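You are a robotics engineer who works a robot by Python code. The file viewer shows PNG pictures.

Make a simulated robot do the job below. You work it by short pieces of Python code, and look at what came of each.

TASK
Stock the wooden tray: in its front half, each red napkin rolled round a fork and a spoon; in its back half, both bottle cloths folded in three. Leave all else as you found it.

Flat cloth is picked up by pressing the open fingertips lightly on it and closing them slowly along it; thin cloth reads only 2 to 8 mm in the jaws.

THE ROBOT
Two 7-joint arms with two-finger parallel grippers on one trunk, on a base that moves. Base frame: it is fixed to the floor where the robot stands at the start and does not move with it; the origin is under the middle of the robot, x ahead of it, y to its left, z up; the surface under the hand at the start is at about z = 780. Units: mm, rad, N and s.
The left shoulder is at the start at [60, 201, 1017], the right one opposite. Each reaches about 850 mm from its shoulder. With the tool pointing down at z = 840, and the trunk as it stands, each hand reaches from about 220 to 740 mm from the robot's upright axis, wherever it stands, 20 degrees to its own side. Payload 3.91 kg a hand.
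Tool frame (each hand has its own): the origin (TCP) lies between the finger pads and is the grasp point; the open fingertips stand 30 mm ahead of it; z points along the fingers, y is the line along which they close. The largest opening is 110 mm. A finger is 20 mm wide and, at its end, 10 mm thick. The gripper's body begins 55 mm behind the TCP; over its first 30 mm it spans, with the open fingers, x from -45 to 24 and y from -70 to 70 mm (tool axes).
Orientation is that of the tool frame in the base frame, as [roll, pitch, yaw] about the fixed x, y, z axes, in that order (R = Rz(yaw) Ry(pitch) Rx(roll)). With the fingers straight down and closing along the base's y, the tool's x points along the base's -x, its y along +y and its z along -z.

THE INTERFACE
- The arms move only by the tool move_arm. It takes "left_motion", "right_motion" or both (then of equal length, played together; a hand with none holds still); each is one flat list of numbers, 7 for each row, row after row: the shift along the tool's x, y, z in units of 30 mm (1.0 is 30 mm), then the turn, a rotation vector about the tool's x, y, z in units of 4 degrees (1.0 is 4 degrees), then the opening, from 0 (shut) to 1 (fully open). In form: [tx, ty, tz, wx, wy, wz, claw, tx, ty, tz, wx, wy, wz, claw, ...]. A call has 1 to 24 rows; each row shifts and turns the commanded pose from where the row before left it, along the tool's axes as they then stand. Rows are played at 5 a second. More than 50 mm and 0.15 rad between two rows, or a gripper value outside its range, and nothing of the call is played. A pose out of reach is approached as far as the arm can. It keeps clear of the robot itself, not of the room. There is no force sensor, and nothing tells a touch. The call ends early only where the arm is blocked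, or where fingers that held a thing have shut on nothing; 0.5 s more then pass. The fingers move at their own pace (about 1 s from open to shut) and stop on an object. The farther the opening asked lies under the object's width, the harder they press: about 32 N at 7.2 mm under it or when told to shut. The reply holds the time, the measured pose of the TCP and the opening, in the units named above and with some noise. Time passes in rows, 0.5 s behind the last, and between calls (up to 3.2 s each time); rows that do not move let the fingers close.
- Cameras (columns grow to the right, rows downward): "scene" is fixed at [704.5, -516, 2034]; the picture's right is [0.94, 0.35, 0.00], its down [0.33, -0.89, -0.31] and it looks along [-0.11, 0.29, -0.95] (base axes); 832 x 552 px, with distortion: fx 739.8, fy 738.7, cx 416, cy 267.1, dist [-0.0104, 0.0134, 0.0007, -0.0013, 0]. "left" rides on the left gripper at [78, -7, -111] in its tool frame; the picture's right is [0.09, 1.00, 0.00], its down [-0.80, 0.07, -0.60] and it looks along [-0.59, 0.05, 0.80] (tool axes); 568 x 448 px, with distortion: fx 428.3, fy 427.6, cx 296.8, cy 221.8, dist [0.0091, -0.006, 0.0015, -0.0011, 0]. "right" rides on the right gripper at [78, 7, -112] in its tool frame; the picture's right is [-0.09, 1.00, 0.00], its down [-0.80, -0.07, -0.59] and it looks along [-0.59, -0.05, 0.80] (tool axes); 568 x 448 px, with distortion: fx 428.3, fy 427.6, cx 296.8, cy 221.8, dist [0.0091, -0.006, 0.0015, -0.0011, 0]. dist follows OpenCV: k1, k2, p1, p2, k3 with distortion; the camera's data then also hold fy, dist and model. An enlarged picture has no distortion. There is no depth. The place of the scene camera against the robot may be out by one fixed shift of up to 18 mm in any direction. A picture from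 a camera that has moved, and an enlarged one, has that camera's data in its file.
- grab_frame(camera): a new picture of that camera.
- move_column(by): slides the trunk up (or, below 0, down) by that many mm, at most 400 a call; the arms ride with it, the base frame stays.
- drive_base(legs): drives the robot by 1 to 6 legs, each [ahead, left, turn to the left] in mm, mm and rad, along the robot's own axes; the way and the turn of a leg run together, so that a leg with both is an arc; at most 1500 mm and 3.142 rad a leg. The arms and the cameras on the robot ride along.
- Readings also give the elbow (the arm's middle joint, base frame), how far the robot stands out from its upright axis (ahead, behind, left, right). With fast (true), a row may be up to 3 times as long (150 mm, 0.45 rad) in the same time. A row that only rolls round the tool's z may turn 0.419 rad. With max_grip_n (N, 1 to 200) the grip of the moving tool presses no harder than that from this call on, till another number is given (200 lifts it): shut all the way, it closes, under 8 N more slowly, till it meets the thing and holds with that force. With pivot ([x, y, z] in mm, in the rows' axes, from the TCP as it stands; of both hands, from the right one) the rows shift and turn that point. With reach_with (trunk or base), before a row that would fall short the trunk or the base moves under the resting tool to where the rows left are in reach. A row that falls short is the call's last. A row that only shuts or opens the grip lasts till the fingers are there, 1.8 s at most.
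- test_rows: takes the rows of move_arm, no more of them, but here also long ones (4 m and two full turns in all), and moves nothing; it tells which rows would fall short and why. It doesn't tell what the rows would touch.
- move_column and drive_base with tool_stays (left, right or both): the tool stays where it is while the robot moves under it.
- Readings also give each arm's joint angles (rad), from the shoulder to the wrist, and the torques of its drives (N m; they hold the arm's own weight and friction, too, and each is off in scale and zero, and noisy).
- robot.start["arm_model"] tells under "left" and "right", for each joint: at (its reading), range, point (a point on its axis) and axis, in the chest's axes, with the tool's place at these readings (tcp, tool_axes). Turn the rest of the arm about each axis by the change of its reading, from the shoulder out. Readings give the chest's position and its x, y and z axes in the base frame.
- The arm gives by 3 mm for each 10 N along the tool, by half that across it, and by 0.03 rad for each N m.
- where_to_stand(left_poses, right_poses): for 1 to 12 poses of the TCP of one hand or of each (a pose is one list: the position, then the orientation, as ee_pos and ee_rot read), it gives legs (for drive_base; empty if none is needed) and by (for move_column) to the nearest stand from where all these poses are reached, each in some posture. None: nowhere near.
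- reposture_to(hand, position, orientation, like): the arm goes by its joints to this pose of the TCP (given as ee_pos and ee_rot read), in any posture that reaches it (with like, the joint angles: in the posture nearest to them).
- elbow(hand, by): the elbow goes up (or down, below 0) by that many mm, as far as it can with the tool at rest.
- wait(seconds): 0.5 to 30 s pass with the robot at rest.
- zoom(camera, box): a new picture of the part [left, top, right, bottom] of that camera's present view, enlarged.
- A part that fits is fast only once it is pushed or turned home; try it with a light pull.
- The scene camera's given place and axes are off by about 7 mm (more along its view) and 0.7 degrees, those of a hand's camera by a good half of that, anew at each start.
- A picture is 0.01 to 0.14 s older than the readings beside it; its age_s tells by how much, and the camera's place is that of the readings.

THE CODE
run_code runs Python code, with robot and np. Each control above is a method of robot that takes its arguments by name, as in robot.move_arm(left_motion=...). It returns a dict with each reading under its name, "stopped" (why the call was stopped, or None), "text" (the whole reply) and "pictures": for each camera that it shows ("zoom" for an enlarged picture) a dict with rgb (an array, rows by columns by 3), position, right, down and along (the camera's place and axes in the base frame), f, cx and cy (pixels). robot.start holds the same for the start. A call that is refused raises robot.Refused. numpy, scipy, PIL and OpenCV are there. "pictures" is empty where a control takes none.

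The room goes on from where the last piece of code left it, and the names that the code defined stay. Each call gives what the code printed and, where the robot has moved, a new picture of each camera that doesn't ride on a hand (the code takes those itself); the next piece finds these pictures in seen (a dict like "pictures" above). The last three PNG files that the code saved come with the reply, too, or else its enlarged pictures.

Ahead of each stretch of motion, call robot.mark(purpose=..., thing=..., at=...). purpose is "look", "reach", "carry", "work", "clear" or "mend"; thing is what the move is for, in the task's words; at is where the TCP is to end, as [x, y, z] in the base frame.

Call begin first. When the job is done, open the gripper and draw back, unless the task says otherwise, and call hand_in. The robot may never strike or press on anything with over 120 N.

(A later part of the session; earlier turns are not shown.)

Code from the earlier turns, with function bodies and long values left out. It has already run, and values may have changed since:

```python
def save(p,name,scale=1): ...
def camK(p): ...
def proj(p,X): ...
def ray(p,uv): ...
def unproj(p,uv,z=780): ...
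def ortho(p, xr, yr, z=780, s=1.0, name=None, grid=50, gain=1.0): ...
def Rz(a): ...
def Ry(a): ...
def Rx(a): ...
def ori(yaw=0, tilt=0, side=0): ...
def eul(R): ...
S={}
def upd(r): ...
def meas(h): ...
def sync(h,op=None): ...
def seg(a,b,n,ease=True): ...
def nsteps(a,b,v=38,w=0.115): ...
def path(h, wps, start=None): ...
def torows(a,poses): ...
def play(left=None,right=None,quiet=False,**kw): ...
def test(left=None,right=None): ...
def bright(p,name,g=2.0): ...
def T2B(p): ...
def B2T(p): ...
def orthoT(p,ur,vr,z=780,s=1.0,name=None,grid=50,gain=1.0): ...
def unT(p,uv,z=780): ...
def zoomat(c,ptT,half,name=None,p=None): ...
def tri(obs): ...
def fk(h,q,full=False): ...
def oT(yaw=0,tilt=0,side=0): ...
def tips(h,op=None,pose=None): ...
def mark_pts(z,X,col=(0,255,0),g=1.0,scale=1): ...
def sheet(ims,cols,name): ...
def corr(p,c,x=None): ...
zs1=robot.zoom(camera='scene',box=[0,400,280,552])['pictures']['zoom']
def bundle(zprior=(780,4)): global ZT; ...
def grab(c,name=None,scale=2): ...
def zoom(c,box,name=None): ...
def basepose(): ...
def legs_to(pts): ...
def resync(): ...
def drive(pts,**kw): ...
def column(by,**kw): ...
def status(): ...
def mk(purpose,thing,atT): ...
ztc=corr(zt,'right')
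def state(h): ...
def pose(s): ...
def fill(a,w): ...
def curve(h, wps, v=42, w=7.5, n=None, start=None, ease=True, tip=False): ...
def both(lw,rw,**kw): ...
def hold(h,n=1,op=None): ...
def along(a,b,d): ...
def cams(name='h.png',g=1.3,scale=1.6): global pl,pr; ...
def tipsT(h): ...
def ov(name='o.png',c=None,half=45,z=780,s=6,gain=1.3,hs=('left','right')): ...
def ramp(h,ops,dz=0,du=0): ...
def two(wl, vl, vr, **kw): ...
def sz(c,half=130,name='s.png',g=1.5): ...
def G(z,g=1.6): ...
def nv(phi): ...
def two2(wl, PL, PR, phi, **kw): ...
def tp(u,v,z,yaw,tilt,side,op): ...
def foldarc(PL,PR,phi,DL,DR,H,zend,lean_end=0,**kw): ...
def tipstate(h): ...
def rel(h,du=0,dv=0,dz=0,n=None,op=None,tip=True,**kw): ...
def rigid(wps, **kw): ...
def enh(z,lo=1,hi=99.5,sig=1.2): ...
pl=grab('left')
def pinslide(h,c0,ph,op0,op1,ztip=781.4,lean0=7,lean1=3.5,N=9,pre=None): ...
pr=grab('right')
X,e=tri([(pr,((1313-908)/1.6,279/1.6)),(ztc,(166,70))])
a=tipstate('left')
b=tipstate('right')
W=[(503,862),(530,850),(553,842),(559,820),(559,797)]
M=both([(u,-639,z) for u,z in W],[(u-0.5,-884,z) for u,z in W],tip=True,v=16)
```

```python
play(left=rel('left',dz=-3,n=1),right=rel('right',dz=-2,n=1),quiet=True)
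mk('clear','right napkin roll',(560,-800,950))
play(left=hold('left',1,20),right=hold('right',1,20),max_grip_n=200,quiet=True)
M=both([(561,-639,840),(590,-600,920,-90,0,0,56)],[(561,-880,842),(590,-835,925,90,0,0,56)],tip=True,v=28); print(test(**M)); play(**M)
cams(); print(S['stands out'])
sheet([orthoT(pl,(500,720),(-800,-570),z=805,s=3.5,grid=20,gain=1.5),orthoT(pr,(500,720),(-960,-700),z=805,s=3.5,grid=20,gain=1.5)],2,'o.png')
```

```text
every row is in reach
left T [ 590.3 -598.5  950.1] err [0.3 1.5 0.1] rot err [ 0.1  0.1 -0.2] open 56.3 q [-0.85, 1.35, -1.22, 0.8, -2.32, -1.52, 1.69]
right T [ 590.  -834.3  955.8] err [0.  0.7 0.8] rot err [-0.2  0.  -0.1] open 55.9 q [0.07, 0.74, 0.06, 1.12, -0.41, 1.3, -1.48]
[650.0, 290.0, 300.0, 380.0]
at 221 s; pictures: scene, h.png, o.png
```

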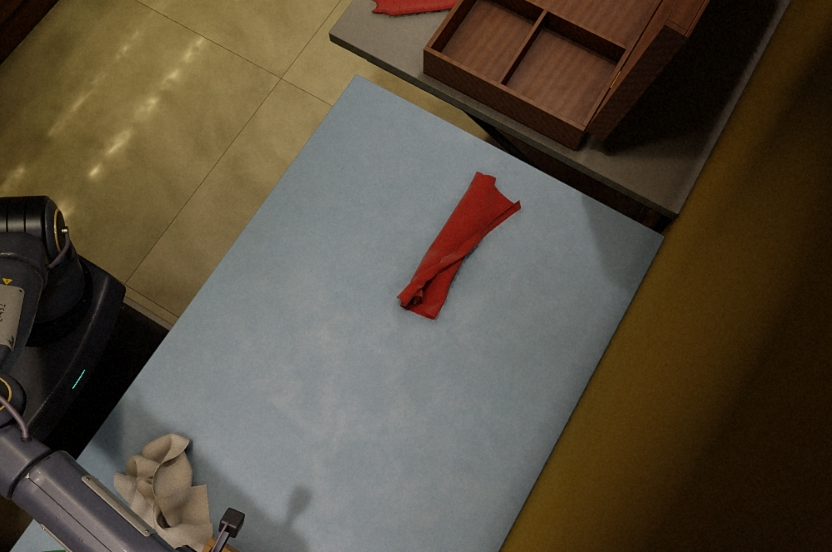

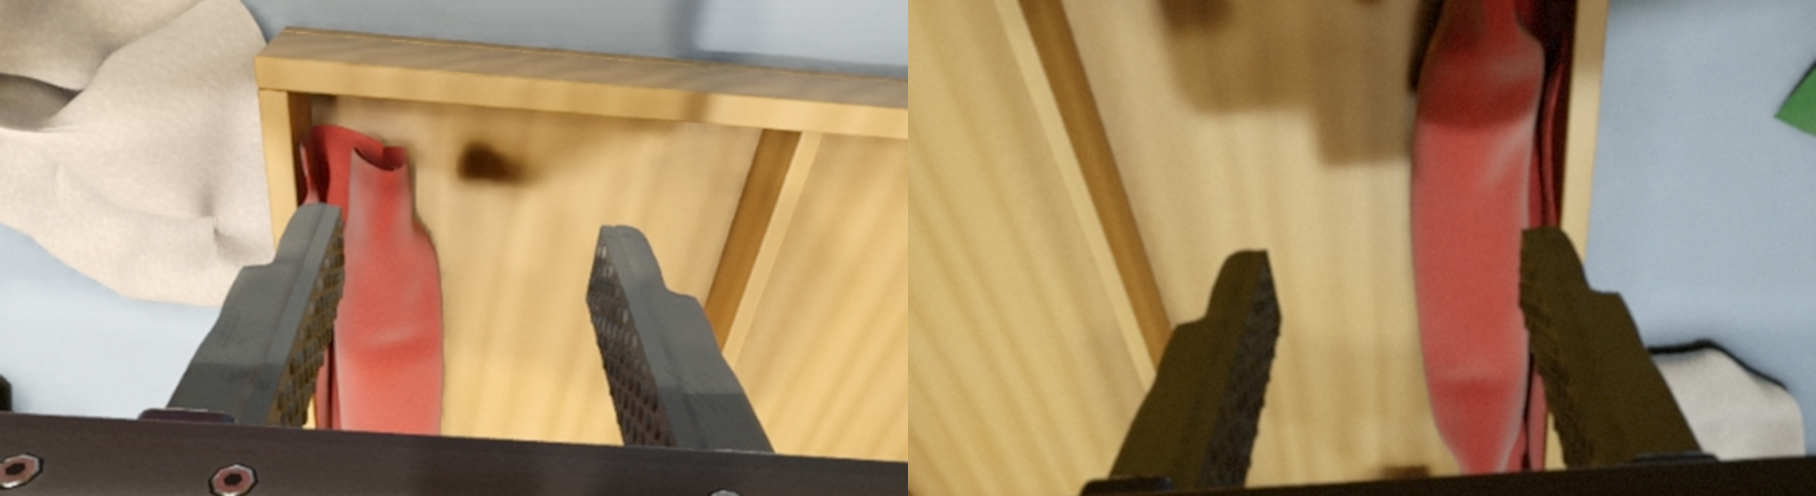

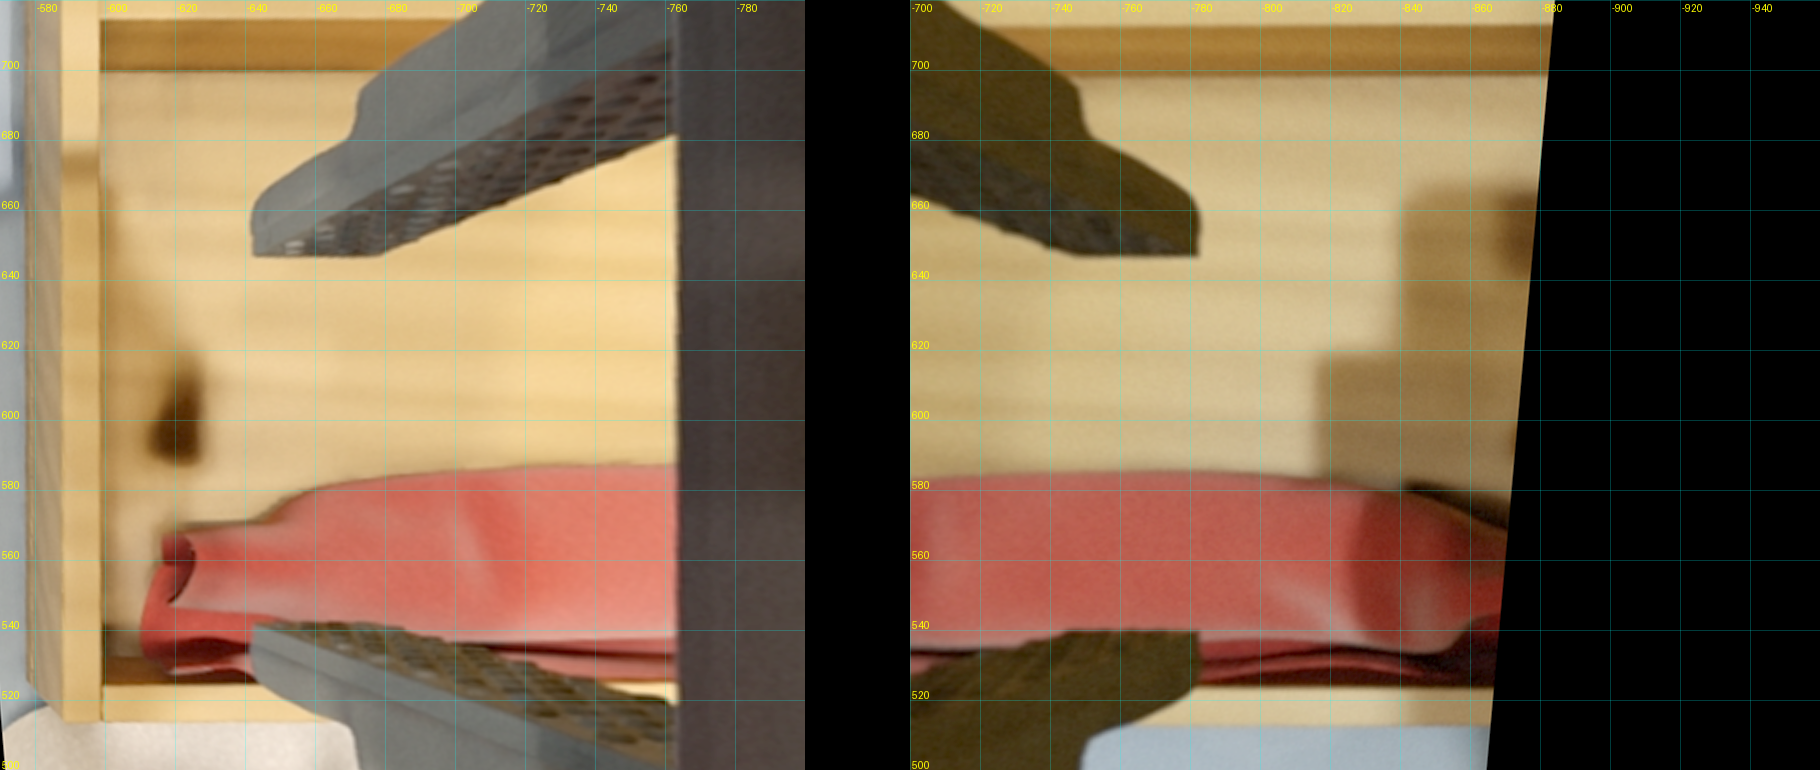

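```python
mk('reach','left napkin roll',(597,-75,811))
r=drive([(0,-60,0)])
p=grab('scene'); z=zoomat('scene',(600,40,790),130,p=p)
GL=np.array([580,166.]); GR=np.array([597,-76.])
M=both([(*GL,835,-90,0,0,50)],[(*GR,840,90,0,0,88)],tip=True,v=36); print(test(**M)); play(**M)
cams(); ov(half=65,s=4.5,z=790,name='o.png')
```

```text
base [ -3.3 -50.6  -0.1] None [650.0, 290.0, 300.0, 380.0]
every row is in reach
left T [579.5 167.5 864.3] err [-0.5  1.5 -0.7] rot err [-0.   0.2  0. ] open 50.3 q [-0.59, 1.22, -1.24, 1.29, -2.32, -1.19, 1.06]
right T [596.8 -74.4 870.5] err [-0.2  1.6  0.5] rot err [-0.  -0.1 -0.1] open 88.9 q [-0.3, 1.09, 0.07, 1.03, -0.43, 1.18, -1.04]
at 226 s; pictures: scene, h.png, o.png
```

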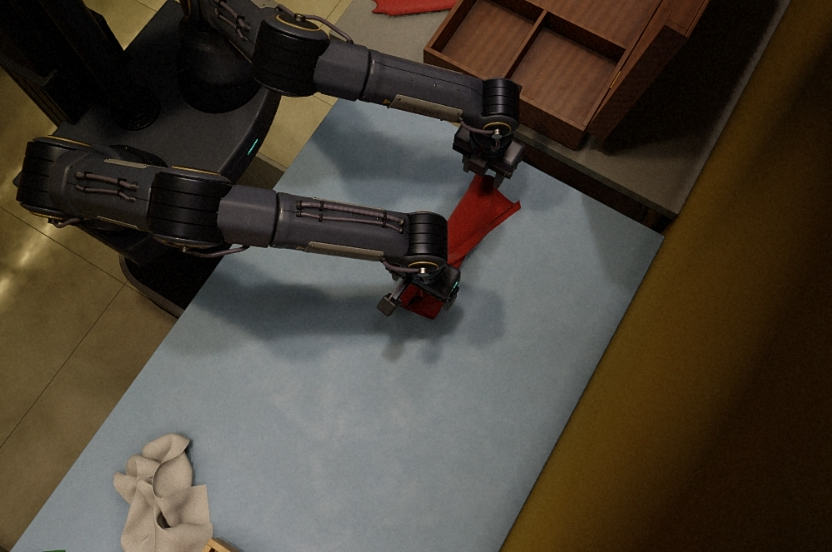

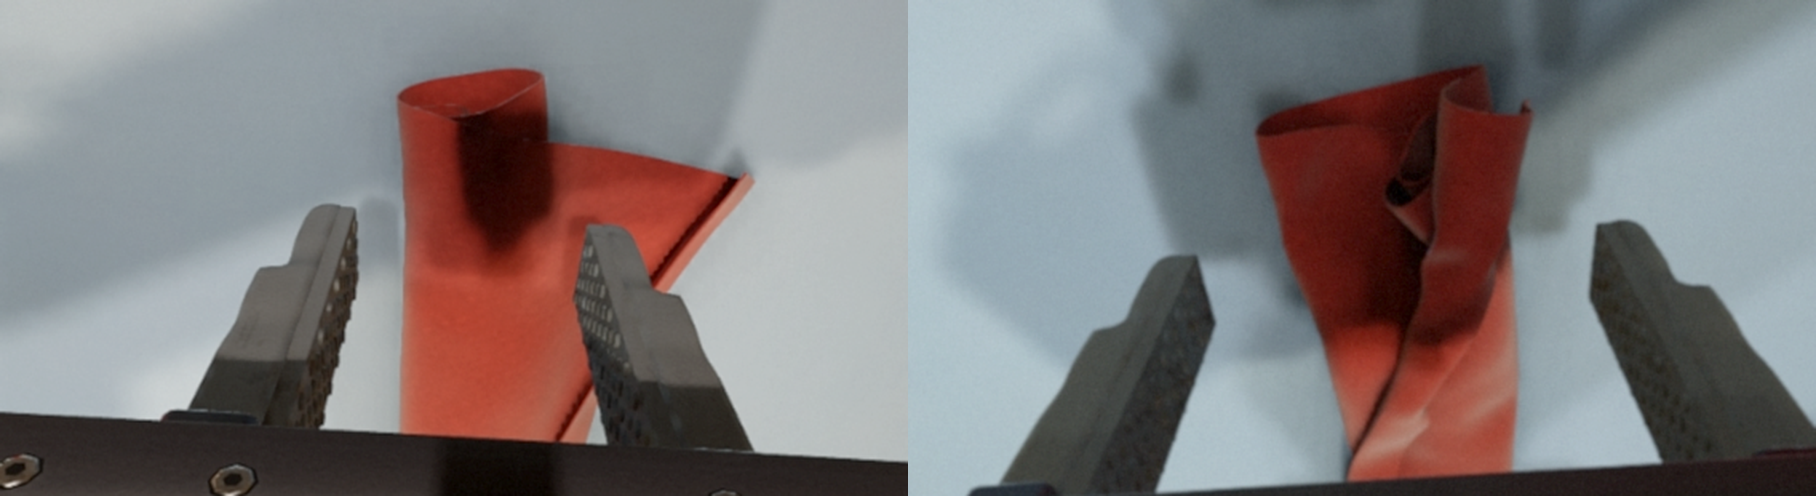

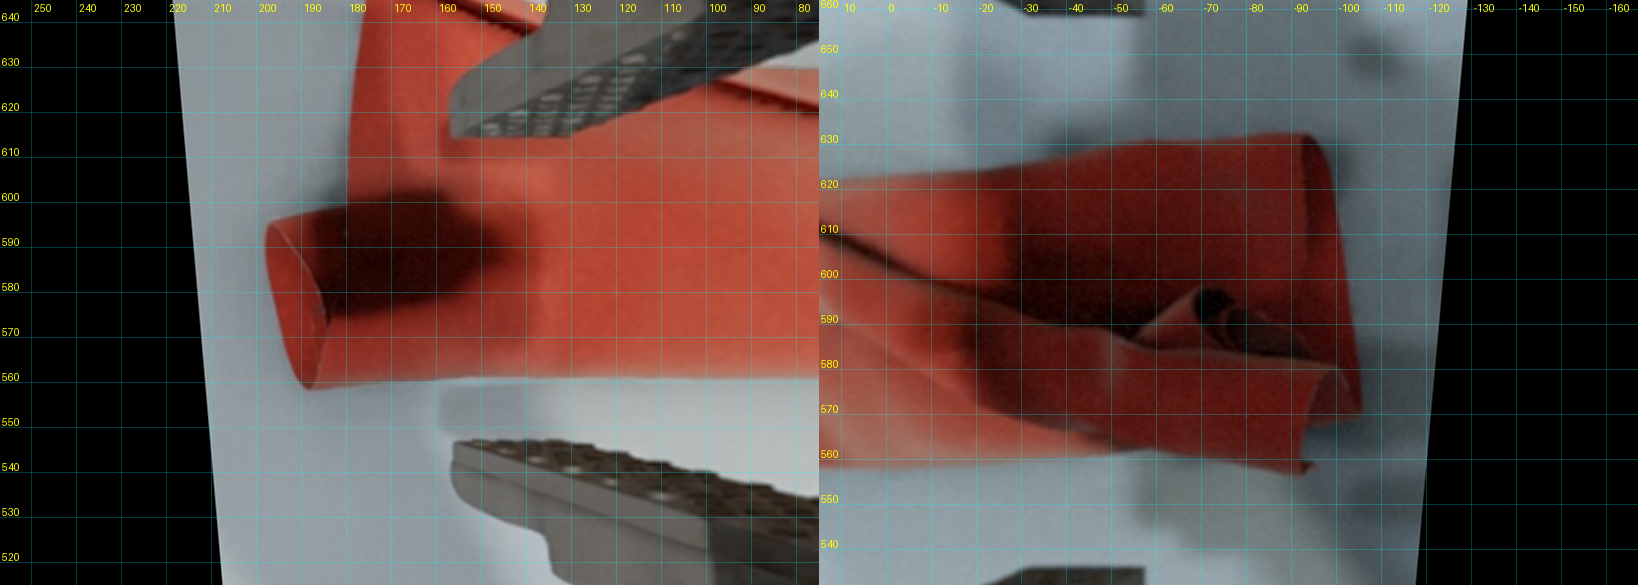

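```python
GL=np.array([581.5,165.]); GR=np.array([595,-78.])
play(**both([(*GL,781.3)],[(*GR,780.3)],tip=True,v=18),quiet=True)
play(left=ramp('left',[46,42,37,32,26,20,14,6,0,0,0]),right=ramp('right',[78,68,58,48,38,28,18,8,0,0,0]),max_grip_n=15); cams('h0.png')
mk('carry','left napkin roll',(625,-884,826))
M=both([(575,163,820),(555,150,850)],[(585,-80,820),(557,-93.3,850)],tip=True,v=22); play(**M); cams()
z=sz((560,30,840),160)
```

```text
left T [581.3 166.1 812. ] err [-0.2  1.1  0.7] rot err [-0.2 -0.3 -0.2] open 5.3 q [-0.54, 1.29, -1.18, 1.3, -2.26, -1.09, 1.03]
right T [595.3 -76.9 811. ] err [0.3 1.1 0.7] rot err [ 0.1  0.1 -0.1] open 4.2 q [-0.27, 1.17, 0.06, 1.06, -0.44, 1.06, -1.03]
left T [554.7 151.1 879.5] err [-0.3  1.1 -0.5] rot err [-0.2 -0.2 -0.2] open 5.1 q [-0.69, 1.17, -1.27, 1.41, -2.33, -1.17, 1.05]
right T [557.2 -92.5 880.2] err [0.2 0.8 0.2] rot err [ 0.1  0.1 -0.1] open 4.2 q [-0.3, 0.95, 0.07, 1.26, -0.44, 1.09, -1.0]
at 246 s; pictures: scene, h0.png, h.png, s.png
```

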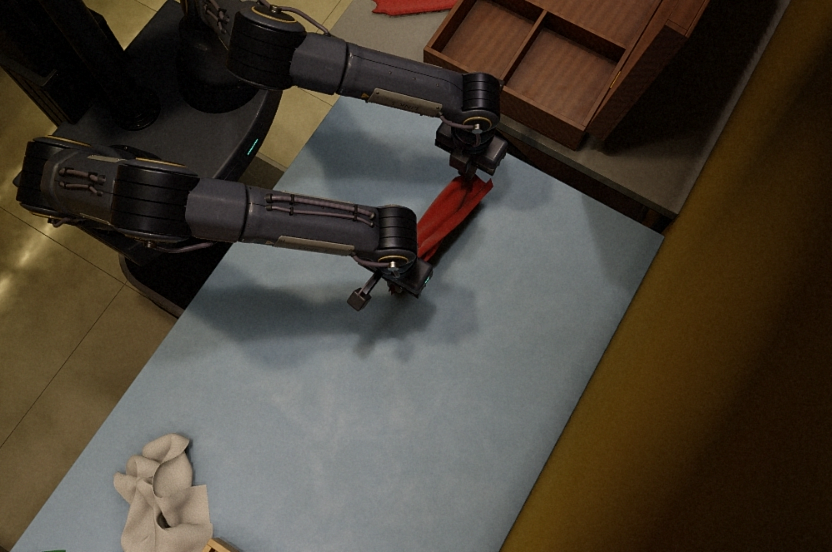

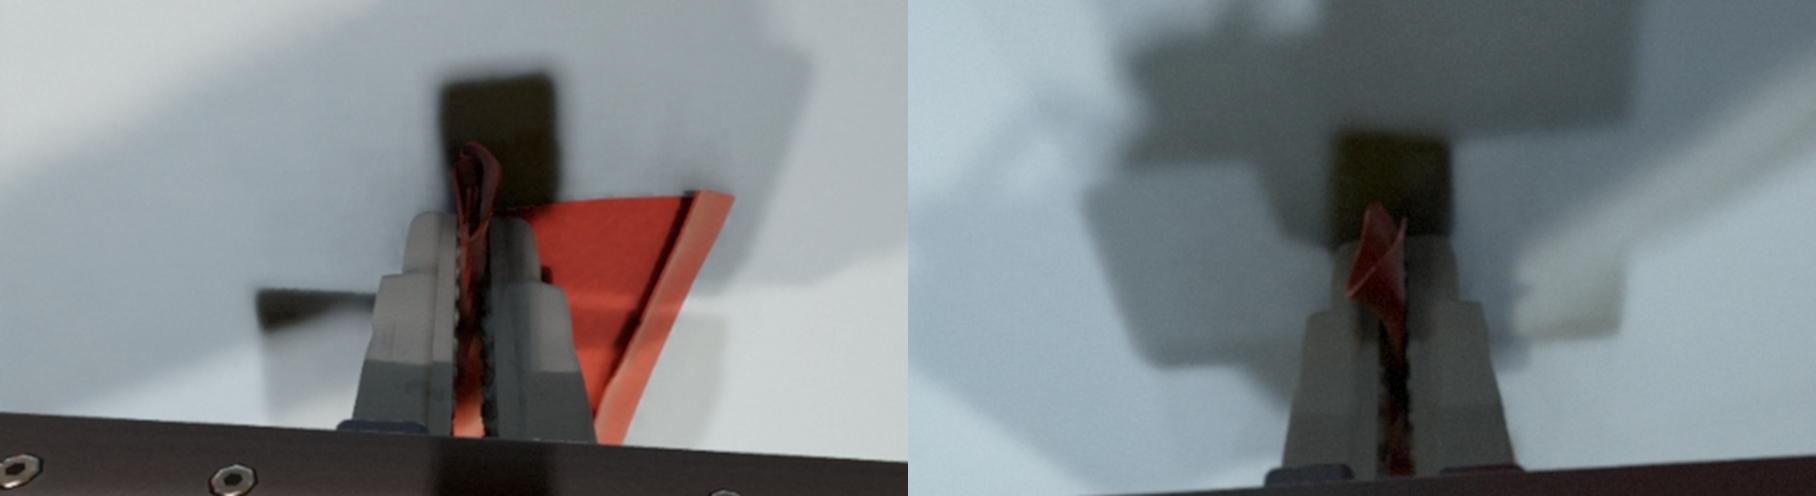

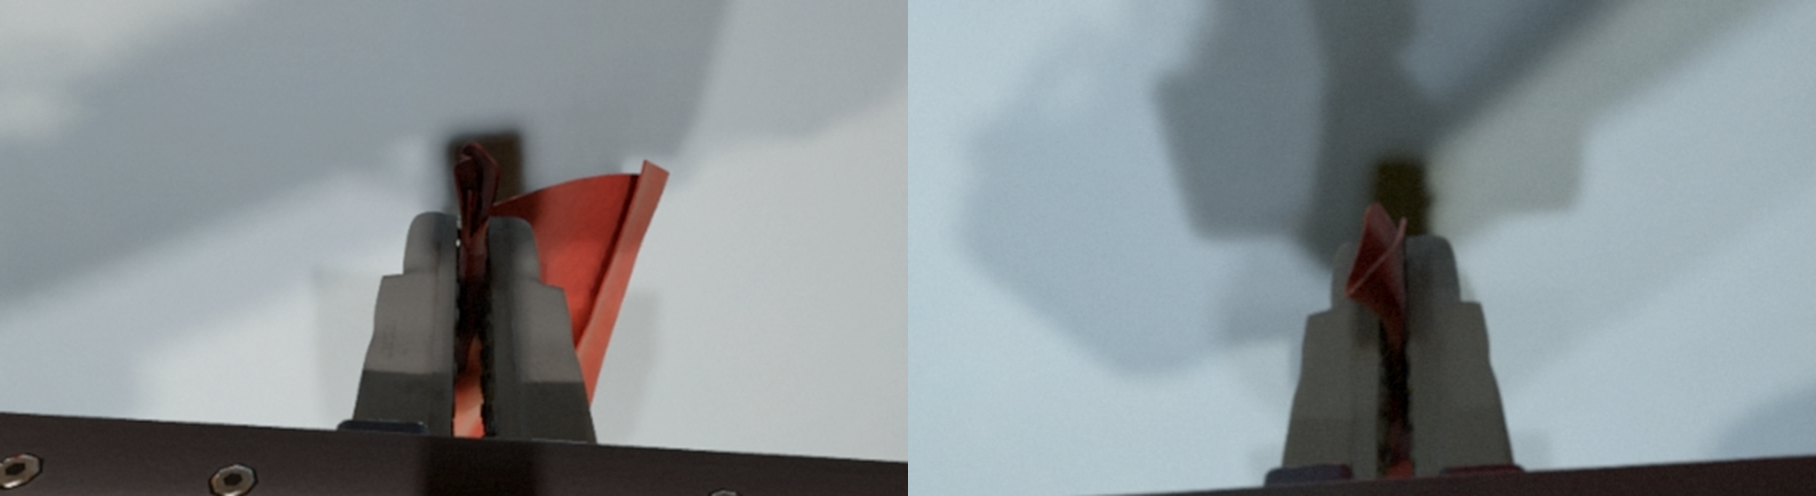

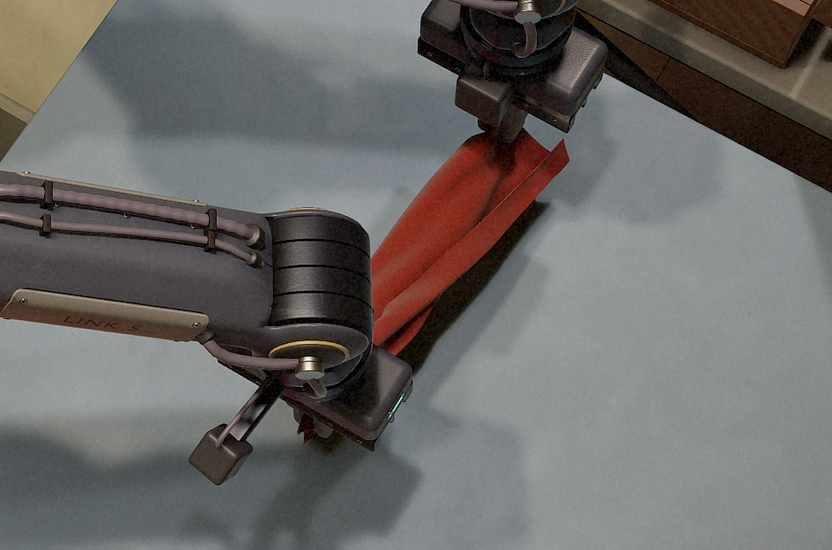

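```python
X,e=tri([(pl,(645/1.6,160/1.6)),(z,(565,140))]); print('corner',B2T(X).round(),e,tipstate('left').round())
b0=basepose()
M=both([(440,-86+b0[1],895,-90,0,0)],[(441,-329.3+b0[1],895,90,-12,0)],tip=True,v=36); print(test(**M)); play(**M)
print(S['stands out'])
if S['stands out'][3]<=410:
    r=drive([(0,-555,0)]); status()
cams()
```

```text
corner [595. 171. 835.] [1.2, 1.2] [555. 150. 850. -90.  -0.   0.   0.]
every row is in reach
left T [ 439.8 -136.6  924.6] err [-0.2  0.2 -0.4] rot err [-0.2 -0.2 -0.2] open 5.1 q [-1.32, 1.27, -1.23, 1.45, -2.28, -1.29, 1.65]
right T [ 441.5 -373.7  924.6] err [0.5 0.2 0.3] rot err [-0.2  0.2  0.1] open 4.2 q [0.01, 0.39, -0.11, 1.8, -0.64, 0.99, -1.31]
[500.0, 290.0, 290.0, 400.0]
base [   0.4 -553.1   -0.3] None [500.0, 290.0, 290.0, 400.0]
left T [ 441.2 -641.8  924.7] err [0. 0. 0.] rot err [0. 0. 0.] open 5.1 q [-1.32, 1.27, -1.23, 1.45, -2.28, -1.29, 1.65]
right T [ 442.4 -879.4  924.5] err [0. 0. 0.] rot err [0. 0. 0.] open 4.2 q [0.01, 0.39, -0.1, 1.8, -0.64, 0.99, -1.31]
at 264 s; pictures: scene, h.png
```

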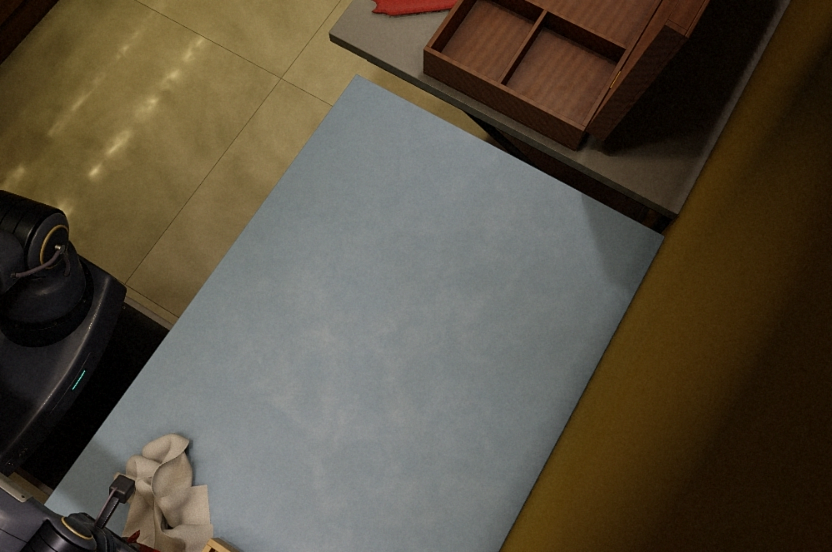

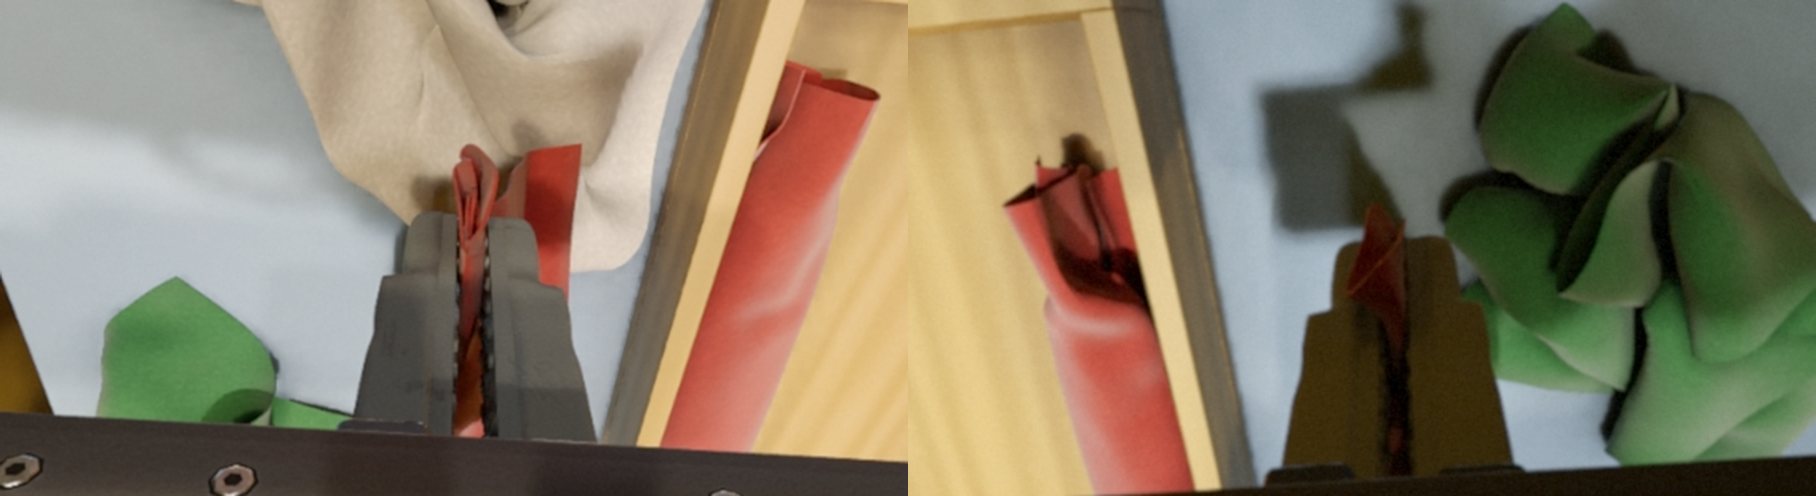

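```python
W=[(465,868,0),(495,850,0),(530,845,0),(570,841,3),(605,826,13),(628,808,22),(636,800,25)]
M=both([(u,-640,z,-90,0,l) for u,z,l in W],[(u,-883.3,z,90,-12,-l) for u,z,l in W],tip=True,v=17); print(len(M['left']),test(**M)); play(**M)
cams(); print(S['stands out'])
```

```text
15 every row is in reach
left T [ 623.1 -639.6  827.6] err [-0.3  0.4  0.4] rot err [-0.  -0.  -0.1] open 4.8 q [-1.02, 1.57, -1.21, 1.12, -2.14, -0.81, 1.64]
right T [ 623.5 -876.7  827.1] err [0.2 1.  0.5] rot err [-0.1 -0.1 -0.1] open 4.1 q [0.03, 0.83, -0.21, 1.48, -0.8, 0.41, -1.15]
[650.0, 290.0, 300.0, 400.0]
at 268 s; pictures: scene, h.png
```

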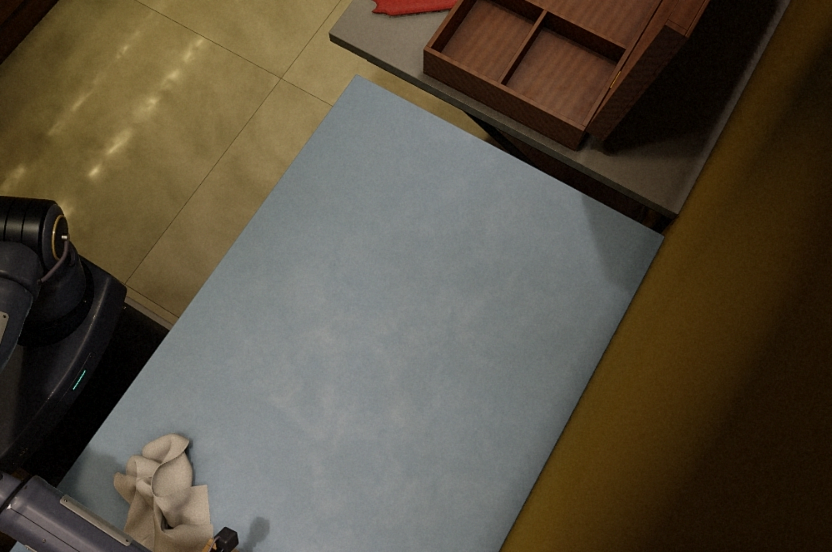

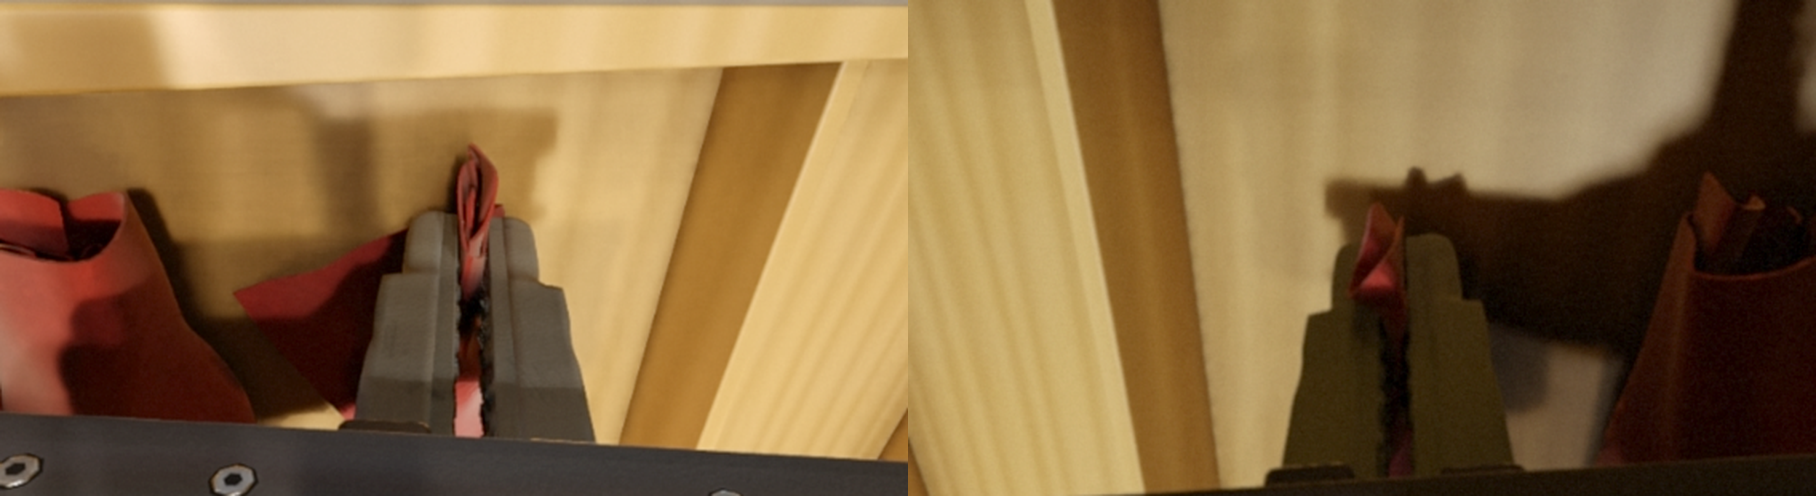

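```python
play(**both([(628,-640,801,-90,0,33)],[(630,-883.3,802,90,-12,-33)],tip=True,n=3),quiet=True)
mk('clear','left napkin roll',(590,-835,950))
play(left=hold('left',1,20),right=hold('right',1,20),max_grip_n=200,quiet=True)
M=both([(612,-640,832,-90,0,28),(590,-620,900,-90,0,5,50),(560,-590,960,-90,0,0,80)],[(614,-878,834,90,-12,-28),(595,-850,900,90,-3,-5,50),(570,-830,965,90,0,0,80)],tip=True,v=26); print(test(**M)); play(**M)
cams(); print(S['stands out'])
sheet([orthoT(pl,(500,720),(-830,-570),z=805,s=3.3,grid=20,gain=1.5),orthoT(pr,(500,720),(-960,-680),z=805,s=3.3,grid=20,gain=1.5)],2,'o.png')
```

```text
every row is in reach
left T [ 559.6 -590.3  990.4] err [-0.4 -0.3  0.4] rot err [-0.2 -0.1 -0.1] open 80.0 q [-0.96, 1.26, -1.28, 0.96, -2.33, -1.54, 1.64]
right T [ 569.4 -829.3  995.5] err [-0.6  0.7  0.5] rot err [ 0.1 -0.1  0.1] open 80.2 q [0.05, 0.64, 0.09, 1.16, -0.41, 1.36, -1.47]
[620.0, 290.0, 300.0, 380.0]
at 272 s; pictures: scene, h.png, o.png
```

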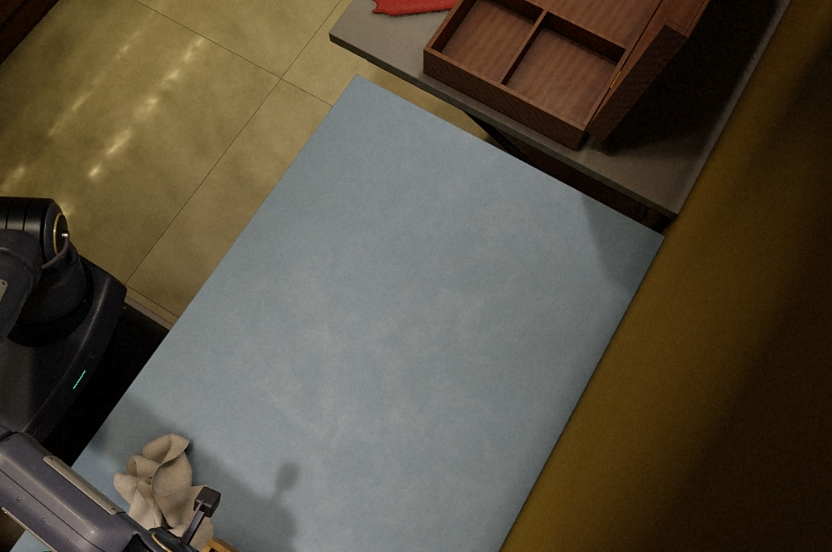

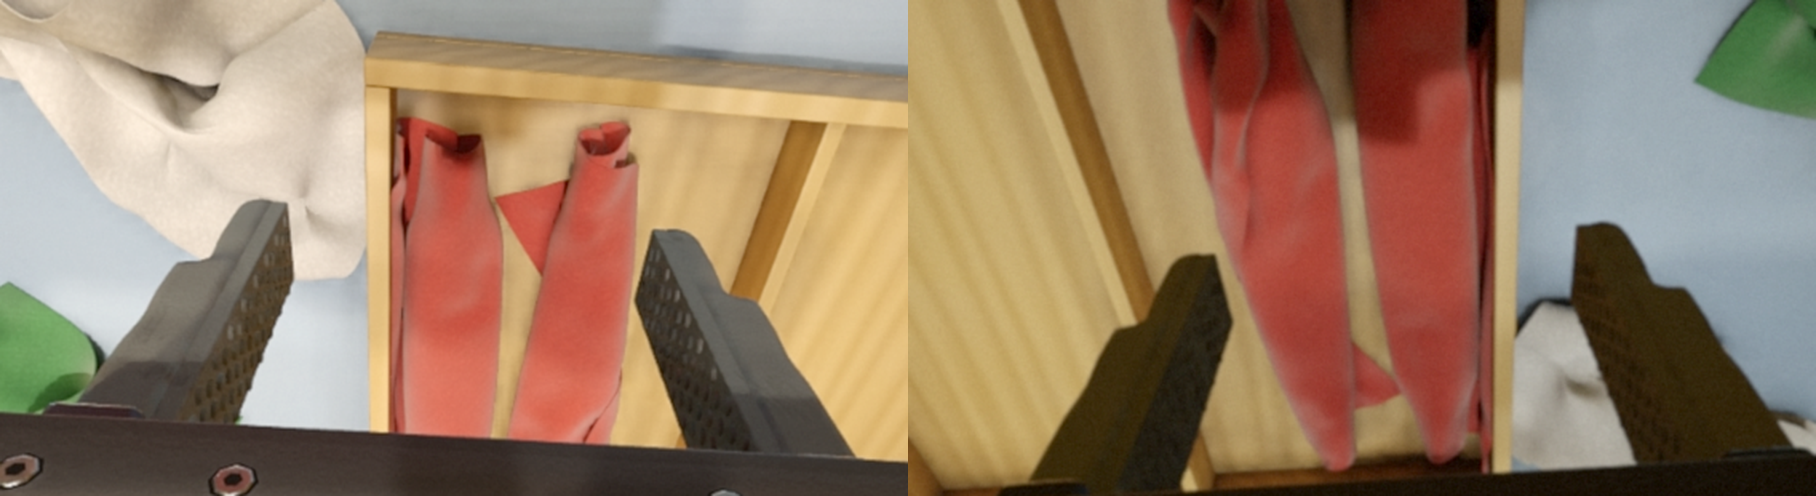

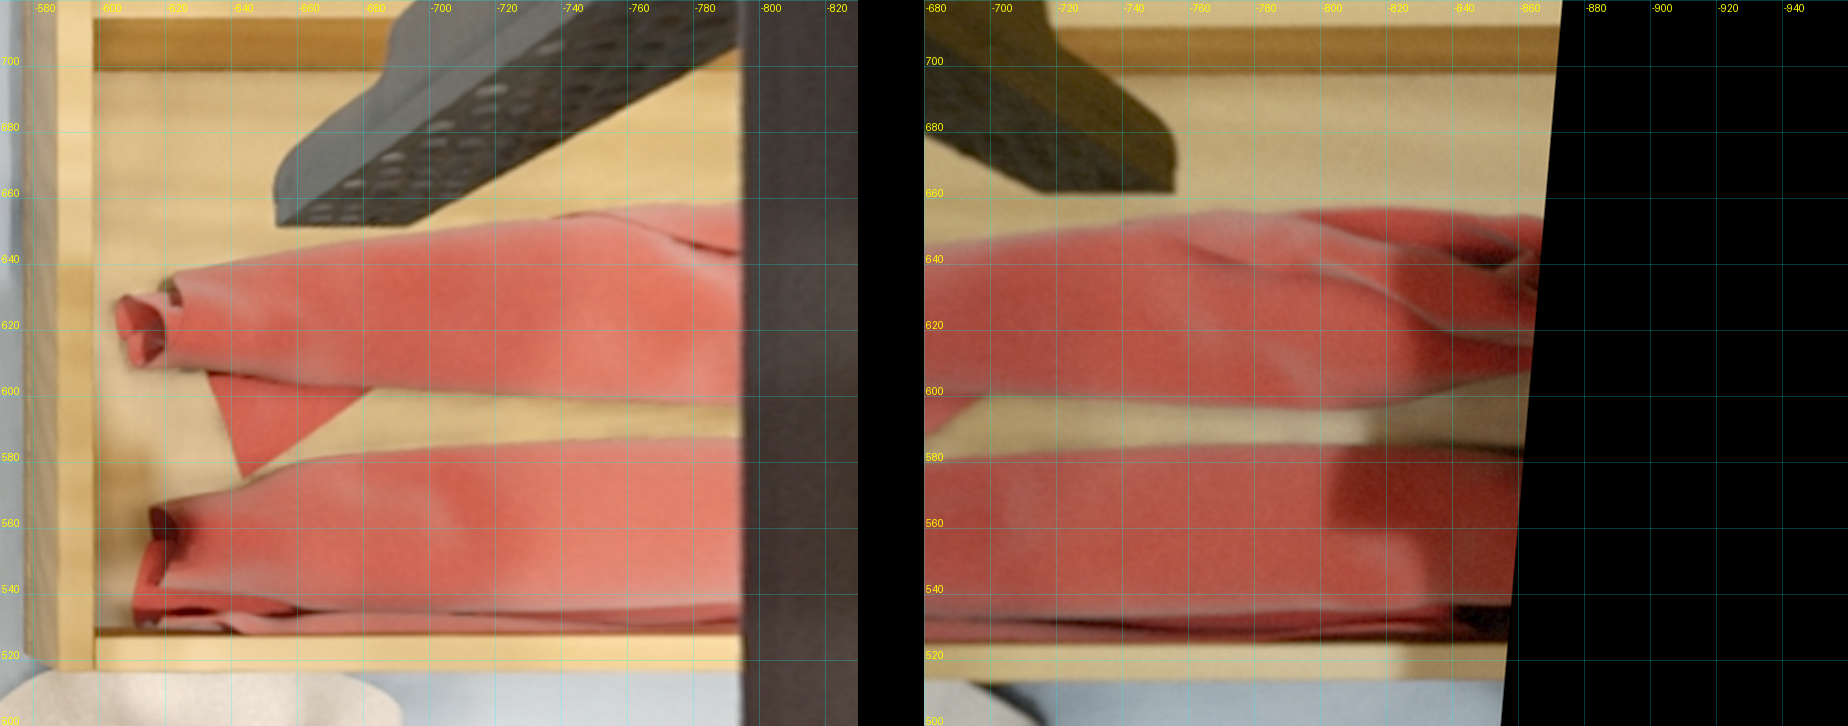

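```python
zA=zoom('scene',[95,420,245,552]); bright(zA,'s.png',1.3)
zB=zoom('left',[0,0,250,197]); bright(zB,'z2.png',1.0)
orthoT(corr(zs1,'scene'),(290,540),(-720,-460),z=800,s=4,grid=20,gain=1.3,name='o.png')
```

```text
at 272 s; pictures: s.png, z2.png, o.png
```

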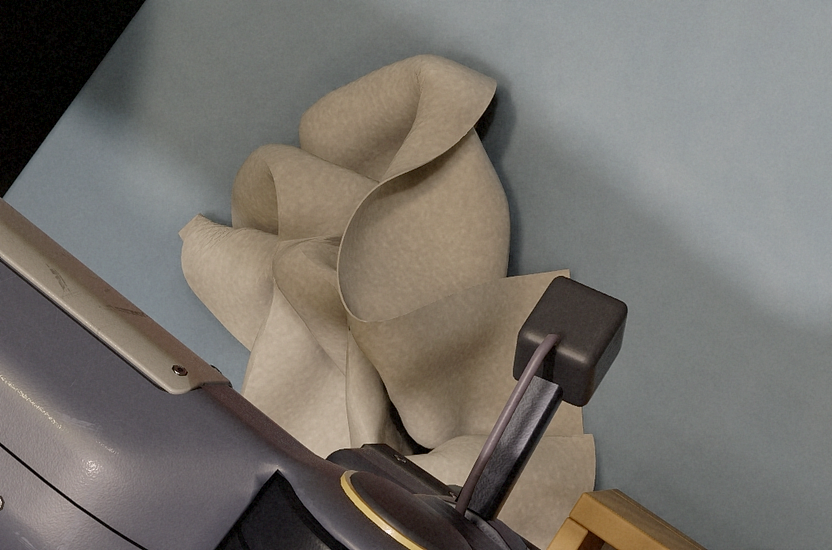

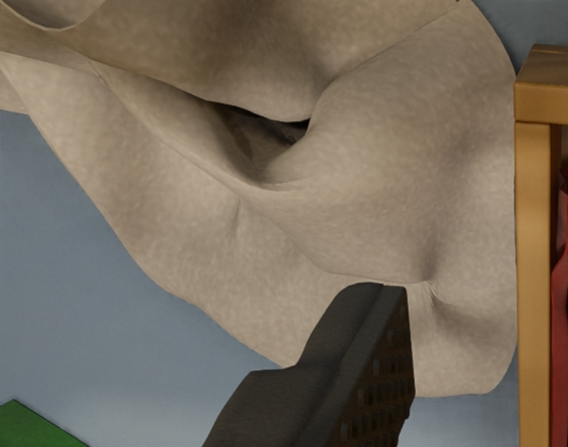

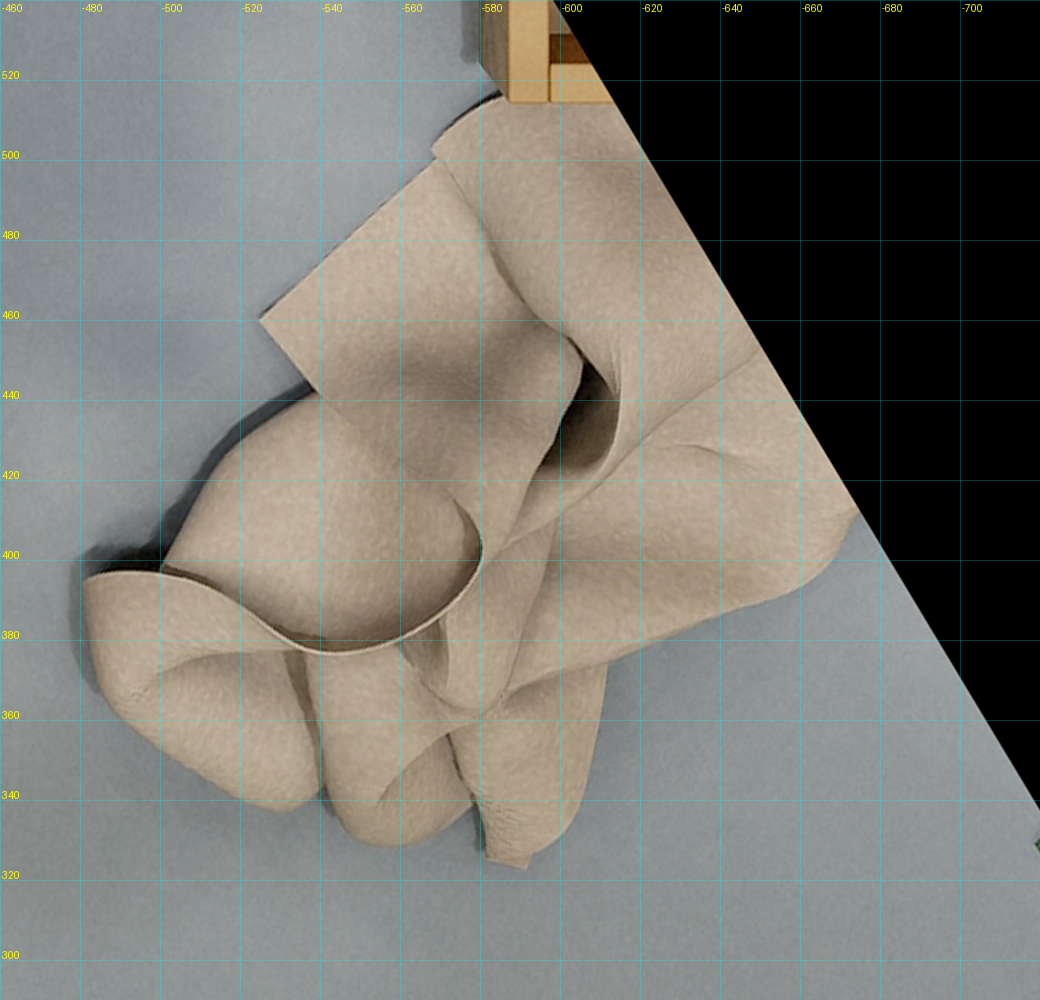

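```python
c1=np.array([456.,-526.]); dg=nv(-94); PC=c1+24*dg
mk('reach','cream bottle cloth',(*PC,811))
tgt=pose([*(PC+[-10,0]),930,-4,0,0,24])
try:
    r=robot.reposture_to(hand='left',position=[float(x) for x in tgt[0]],orientation=[float(x) for x in eul(tgt[1])],like=[-0.4,0.75,0.0,1.65,-0.4,0.95,0.6]); upd(r); sync('left'); print(r['stopped'])
except robot.Refused as e: print('refused',e)
status(); print(B2T(S['left_elbow']).round())
pl=grab('left'); z=zoom('left',[120,0,480,284]); bright(z,'z2.png',1.0)
orthoT(pl,(380,540),(-640,-460),z=783,s=5,grid=10,name='o.png')
```

```text
None
left T [ 444.4 -549.6  929.9] err [0. 0. 0.] rot err [0. 0. 0.] open 80.0 q [-0.48, 0.69, 0.07, 1.64, -0.4, 1.04, 0.72]
right T [ 570.2 -828.9  995.1] err [0.2 1.1 0.1] rot err [-0.   0.   0.1] open 80.2 q [0.05, 0.65, 0.09, 1.15, -0.41, 1.36, -1.47]
[ 253. -358. 1295.]
at 276 s; pictures: scene, z2.png, o.png
```

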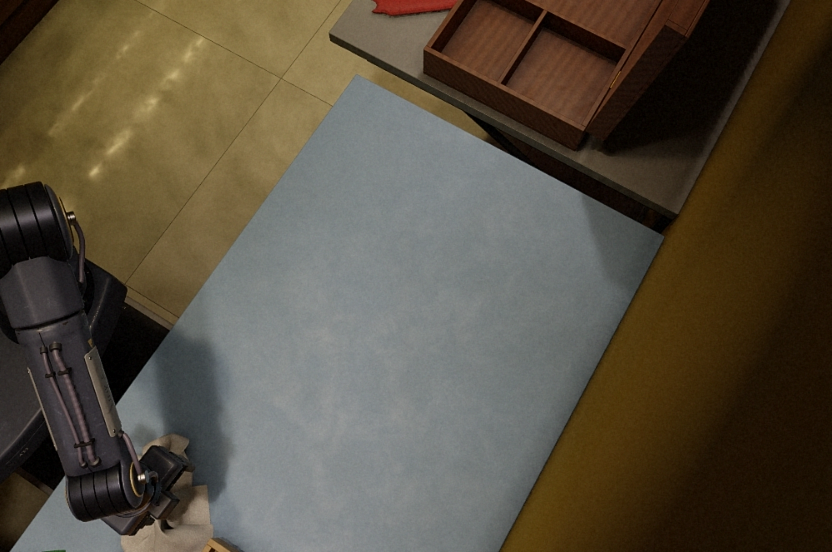

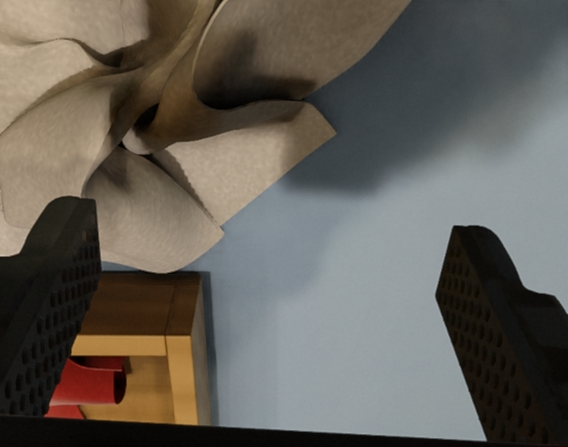

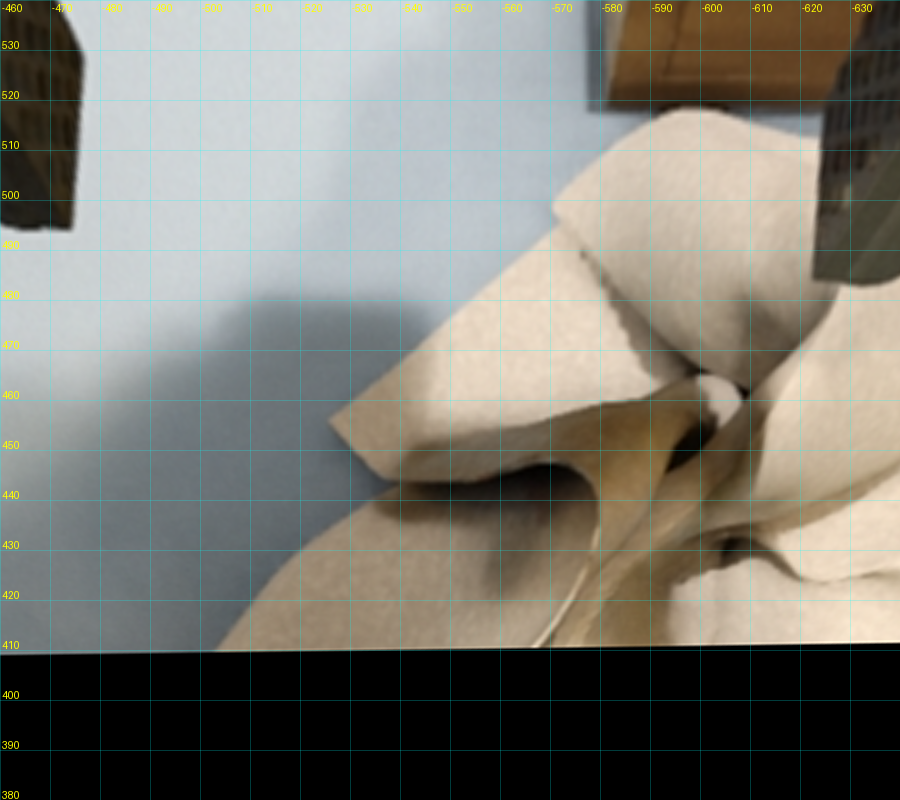

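```python
PC=np.array([459.,-549.])
play(left=curve('left',[(*PC,812,-4,0,0,24),(*PC,780,-4,0,0,24)],tip=True,v=26))
cams('h0.png')
ops=[20,16,12,8,4,0,0,0]
play(left=ramp('left',ops),max_grip_n=200); cams()
```

```text
left T [ 459.  -549.4  811.5] err [ 0.  -0.4  1.5] rot err [-0.  -0.1 -0.1] open 24.4 q [-0.44, 0.93, -0.0, 1.66, -0.47, 0.76, 0.74]
right T [ 569.8 -829.   995.4] err [-0.2  1.   0.4] rot err [-0.   0.   0.1] open 80.2 q [0.05, 0.65, 0.09, 1.15, -0.41, 1.36, -1.47]
left T [ 459.5 -549.3  811.5] err [ 0.5 -0.3  1.5] rot err [-0.1 -0.2  0. ] open 0.0 q [-0.44, 0.93, -0.0, 1.66, -0.47, 0.75, 0.74]
right T [ 570.  -829.   995.2] err [0.  1.  0.2] rot err [-0.   0.   0.1] open 80.2 q [0.05, 0.65, 0.09, 1.15, -0.41, 1.36, -1.47]
at 281 s; pictures: scene, h0.png, h.png
```

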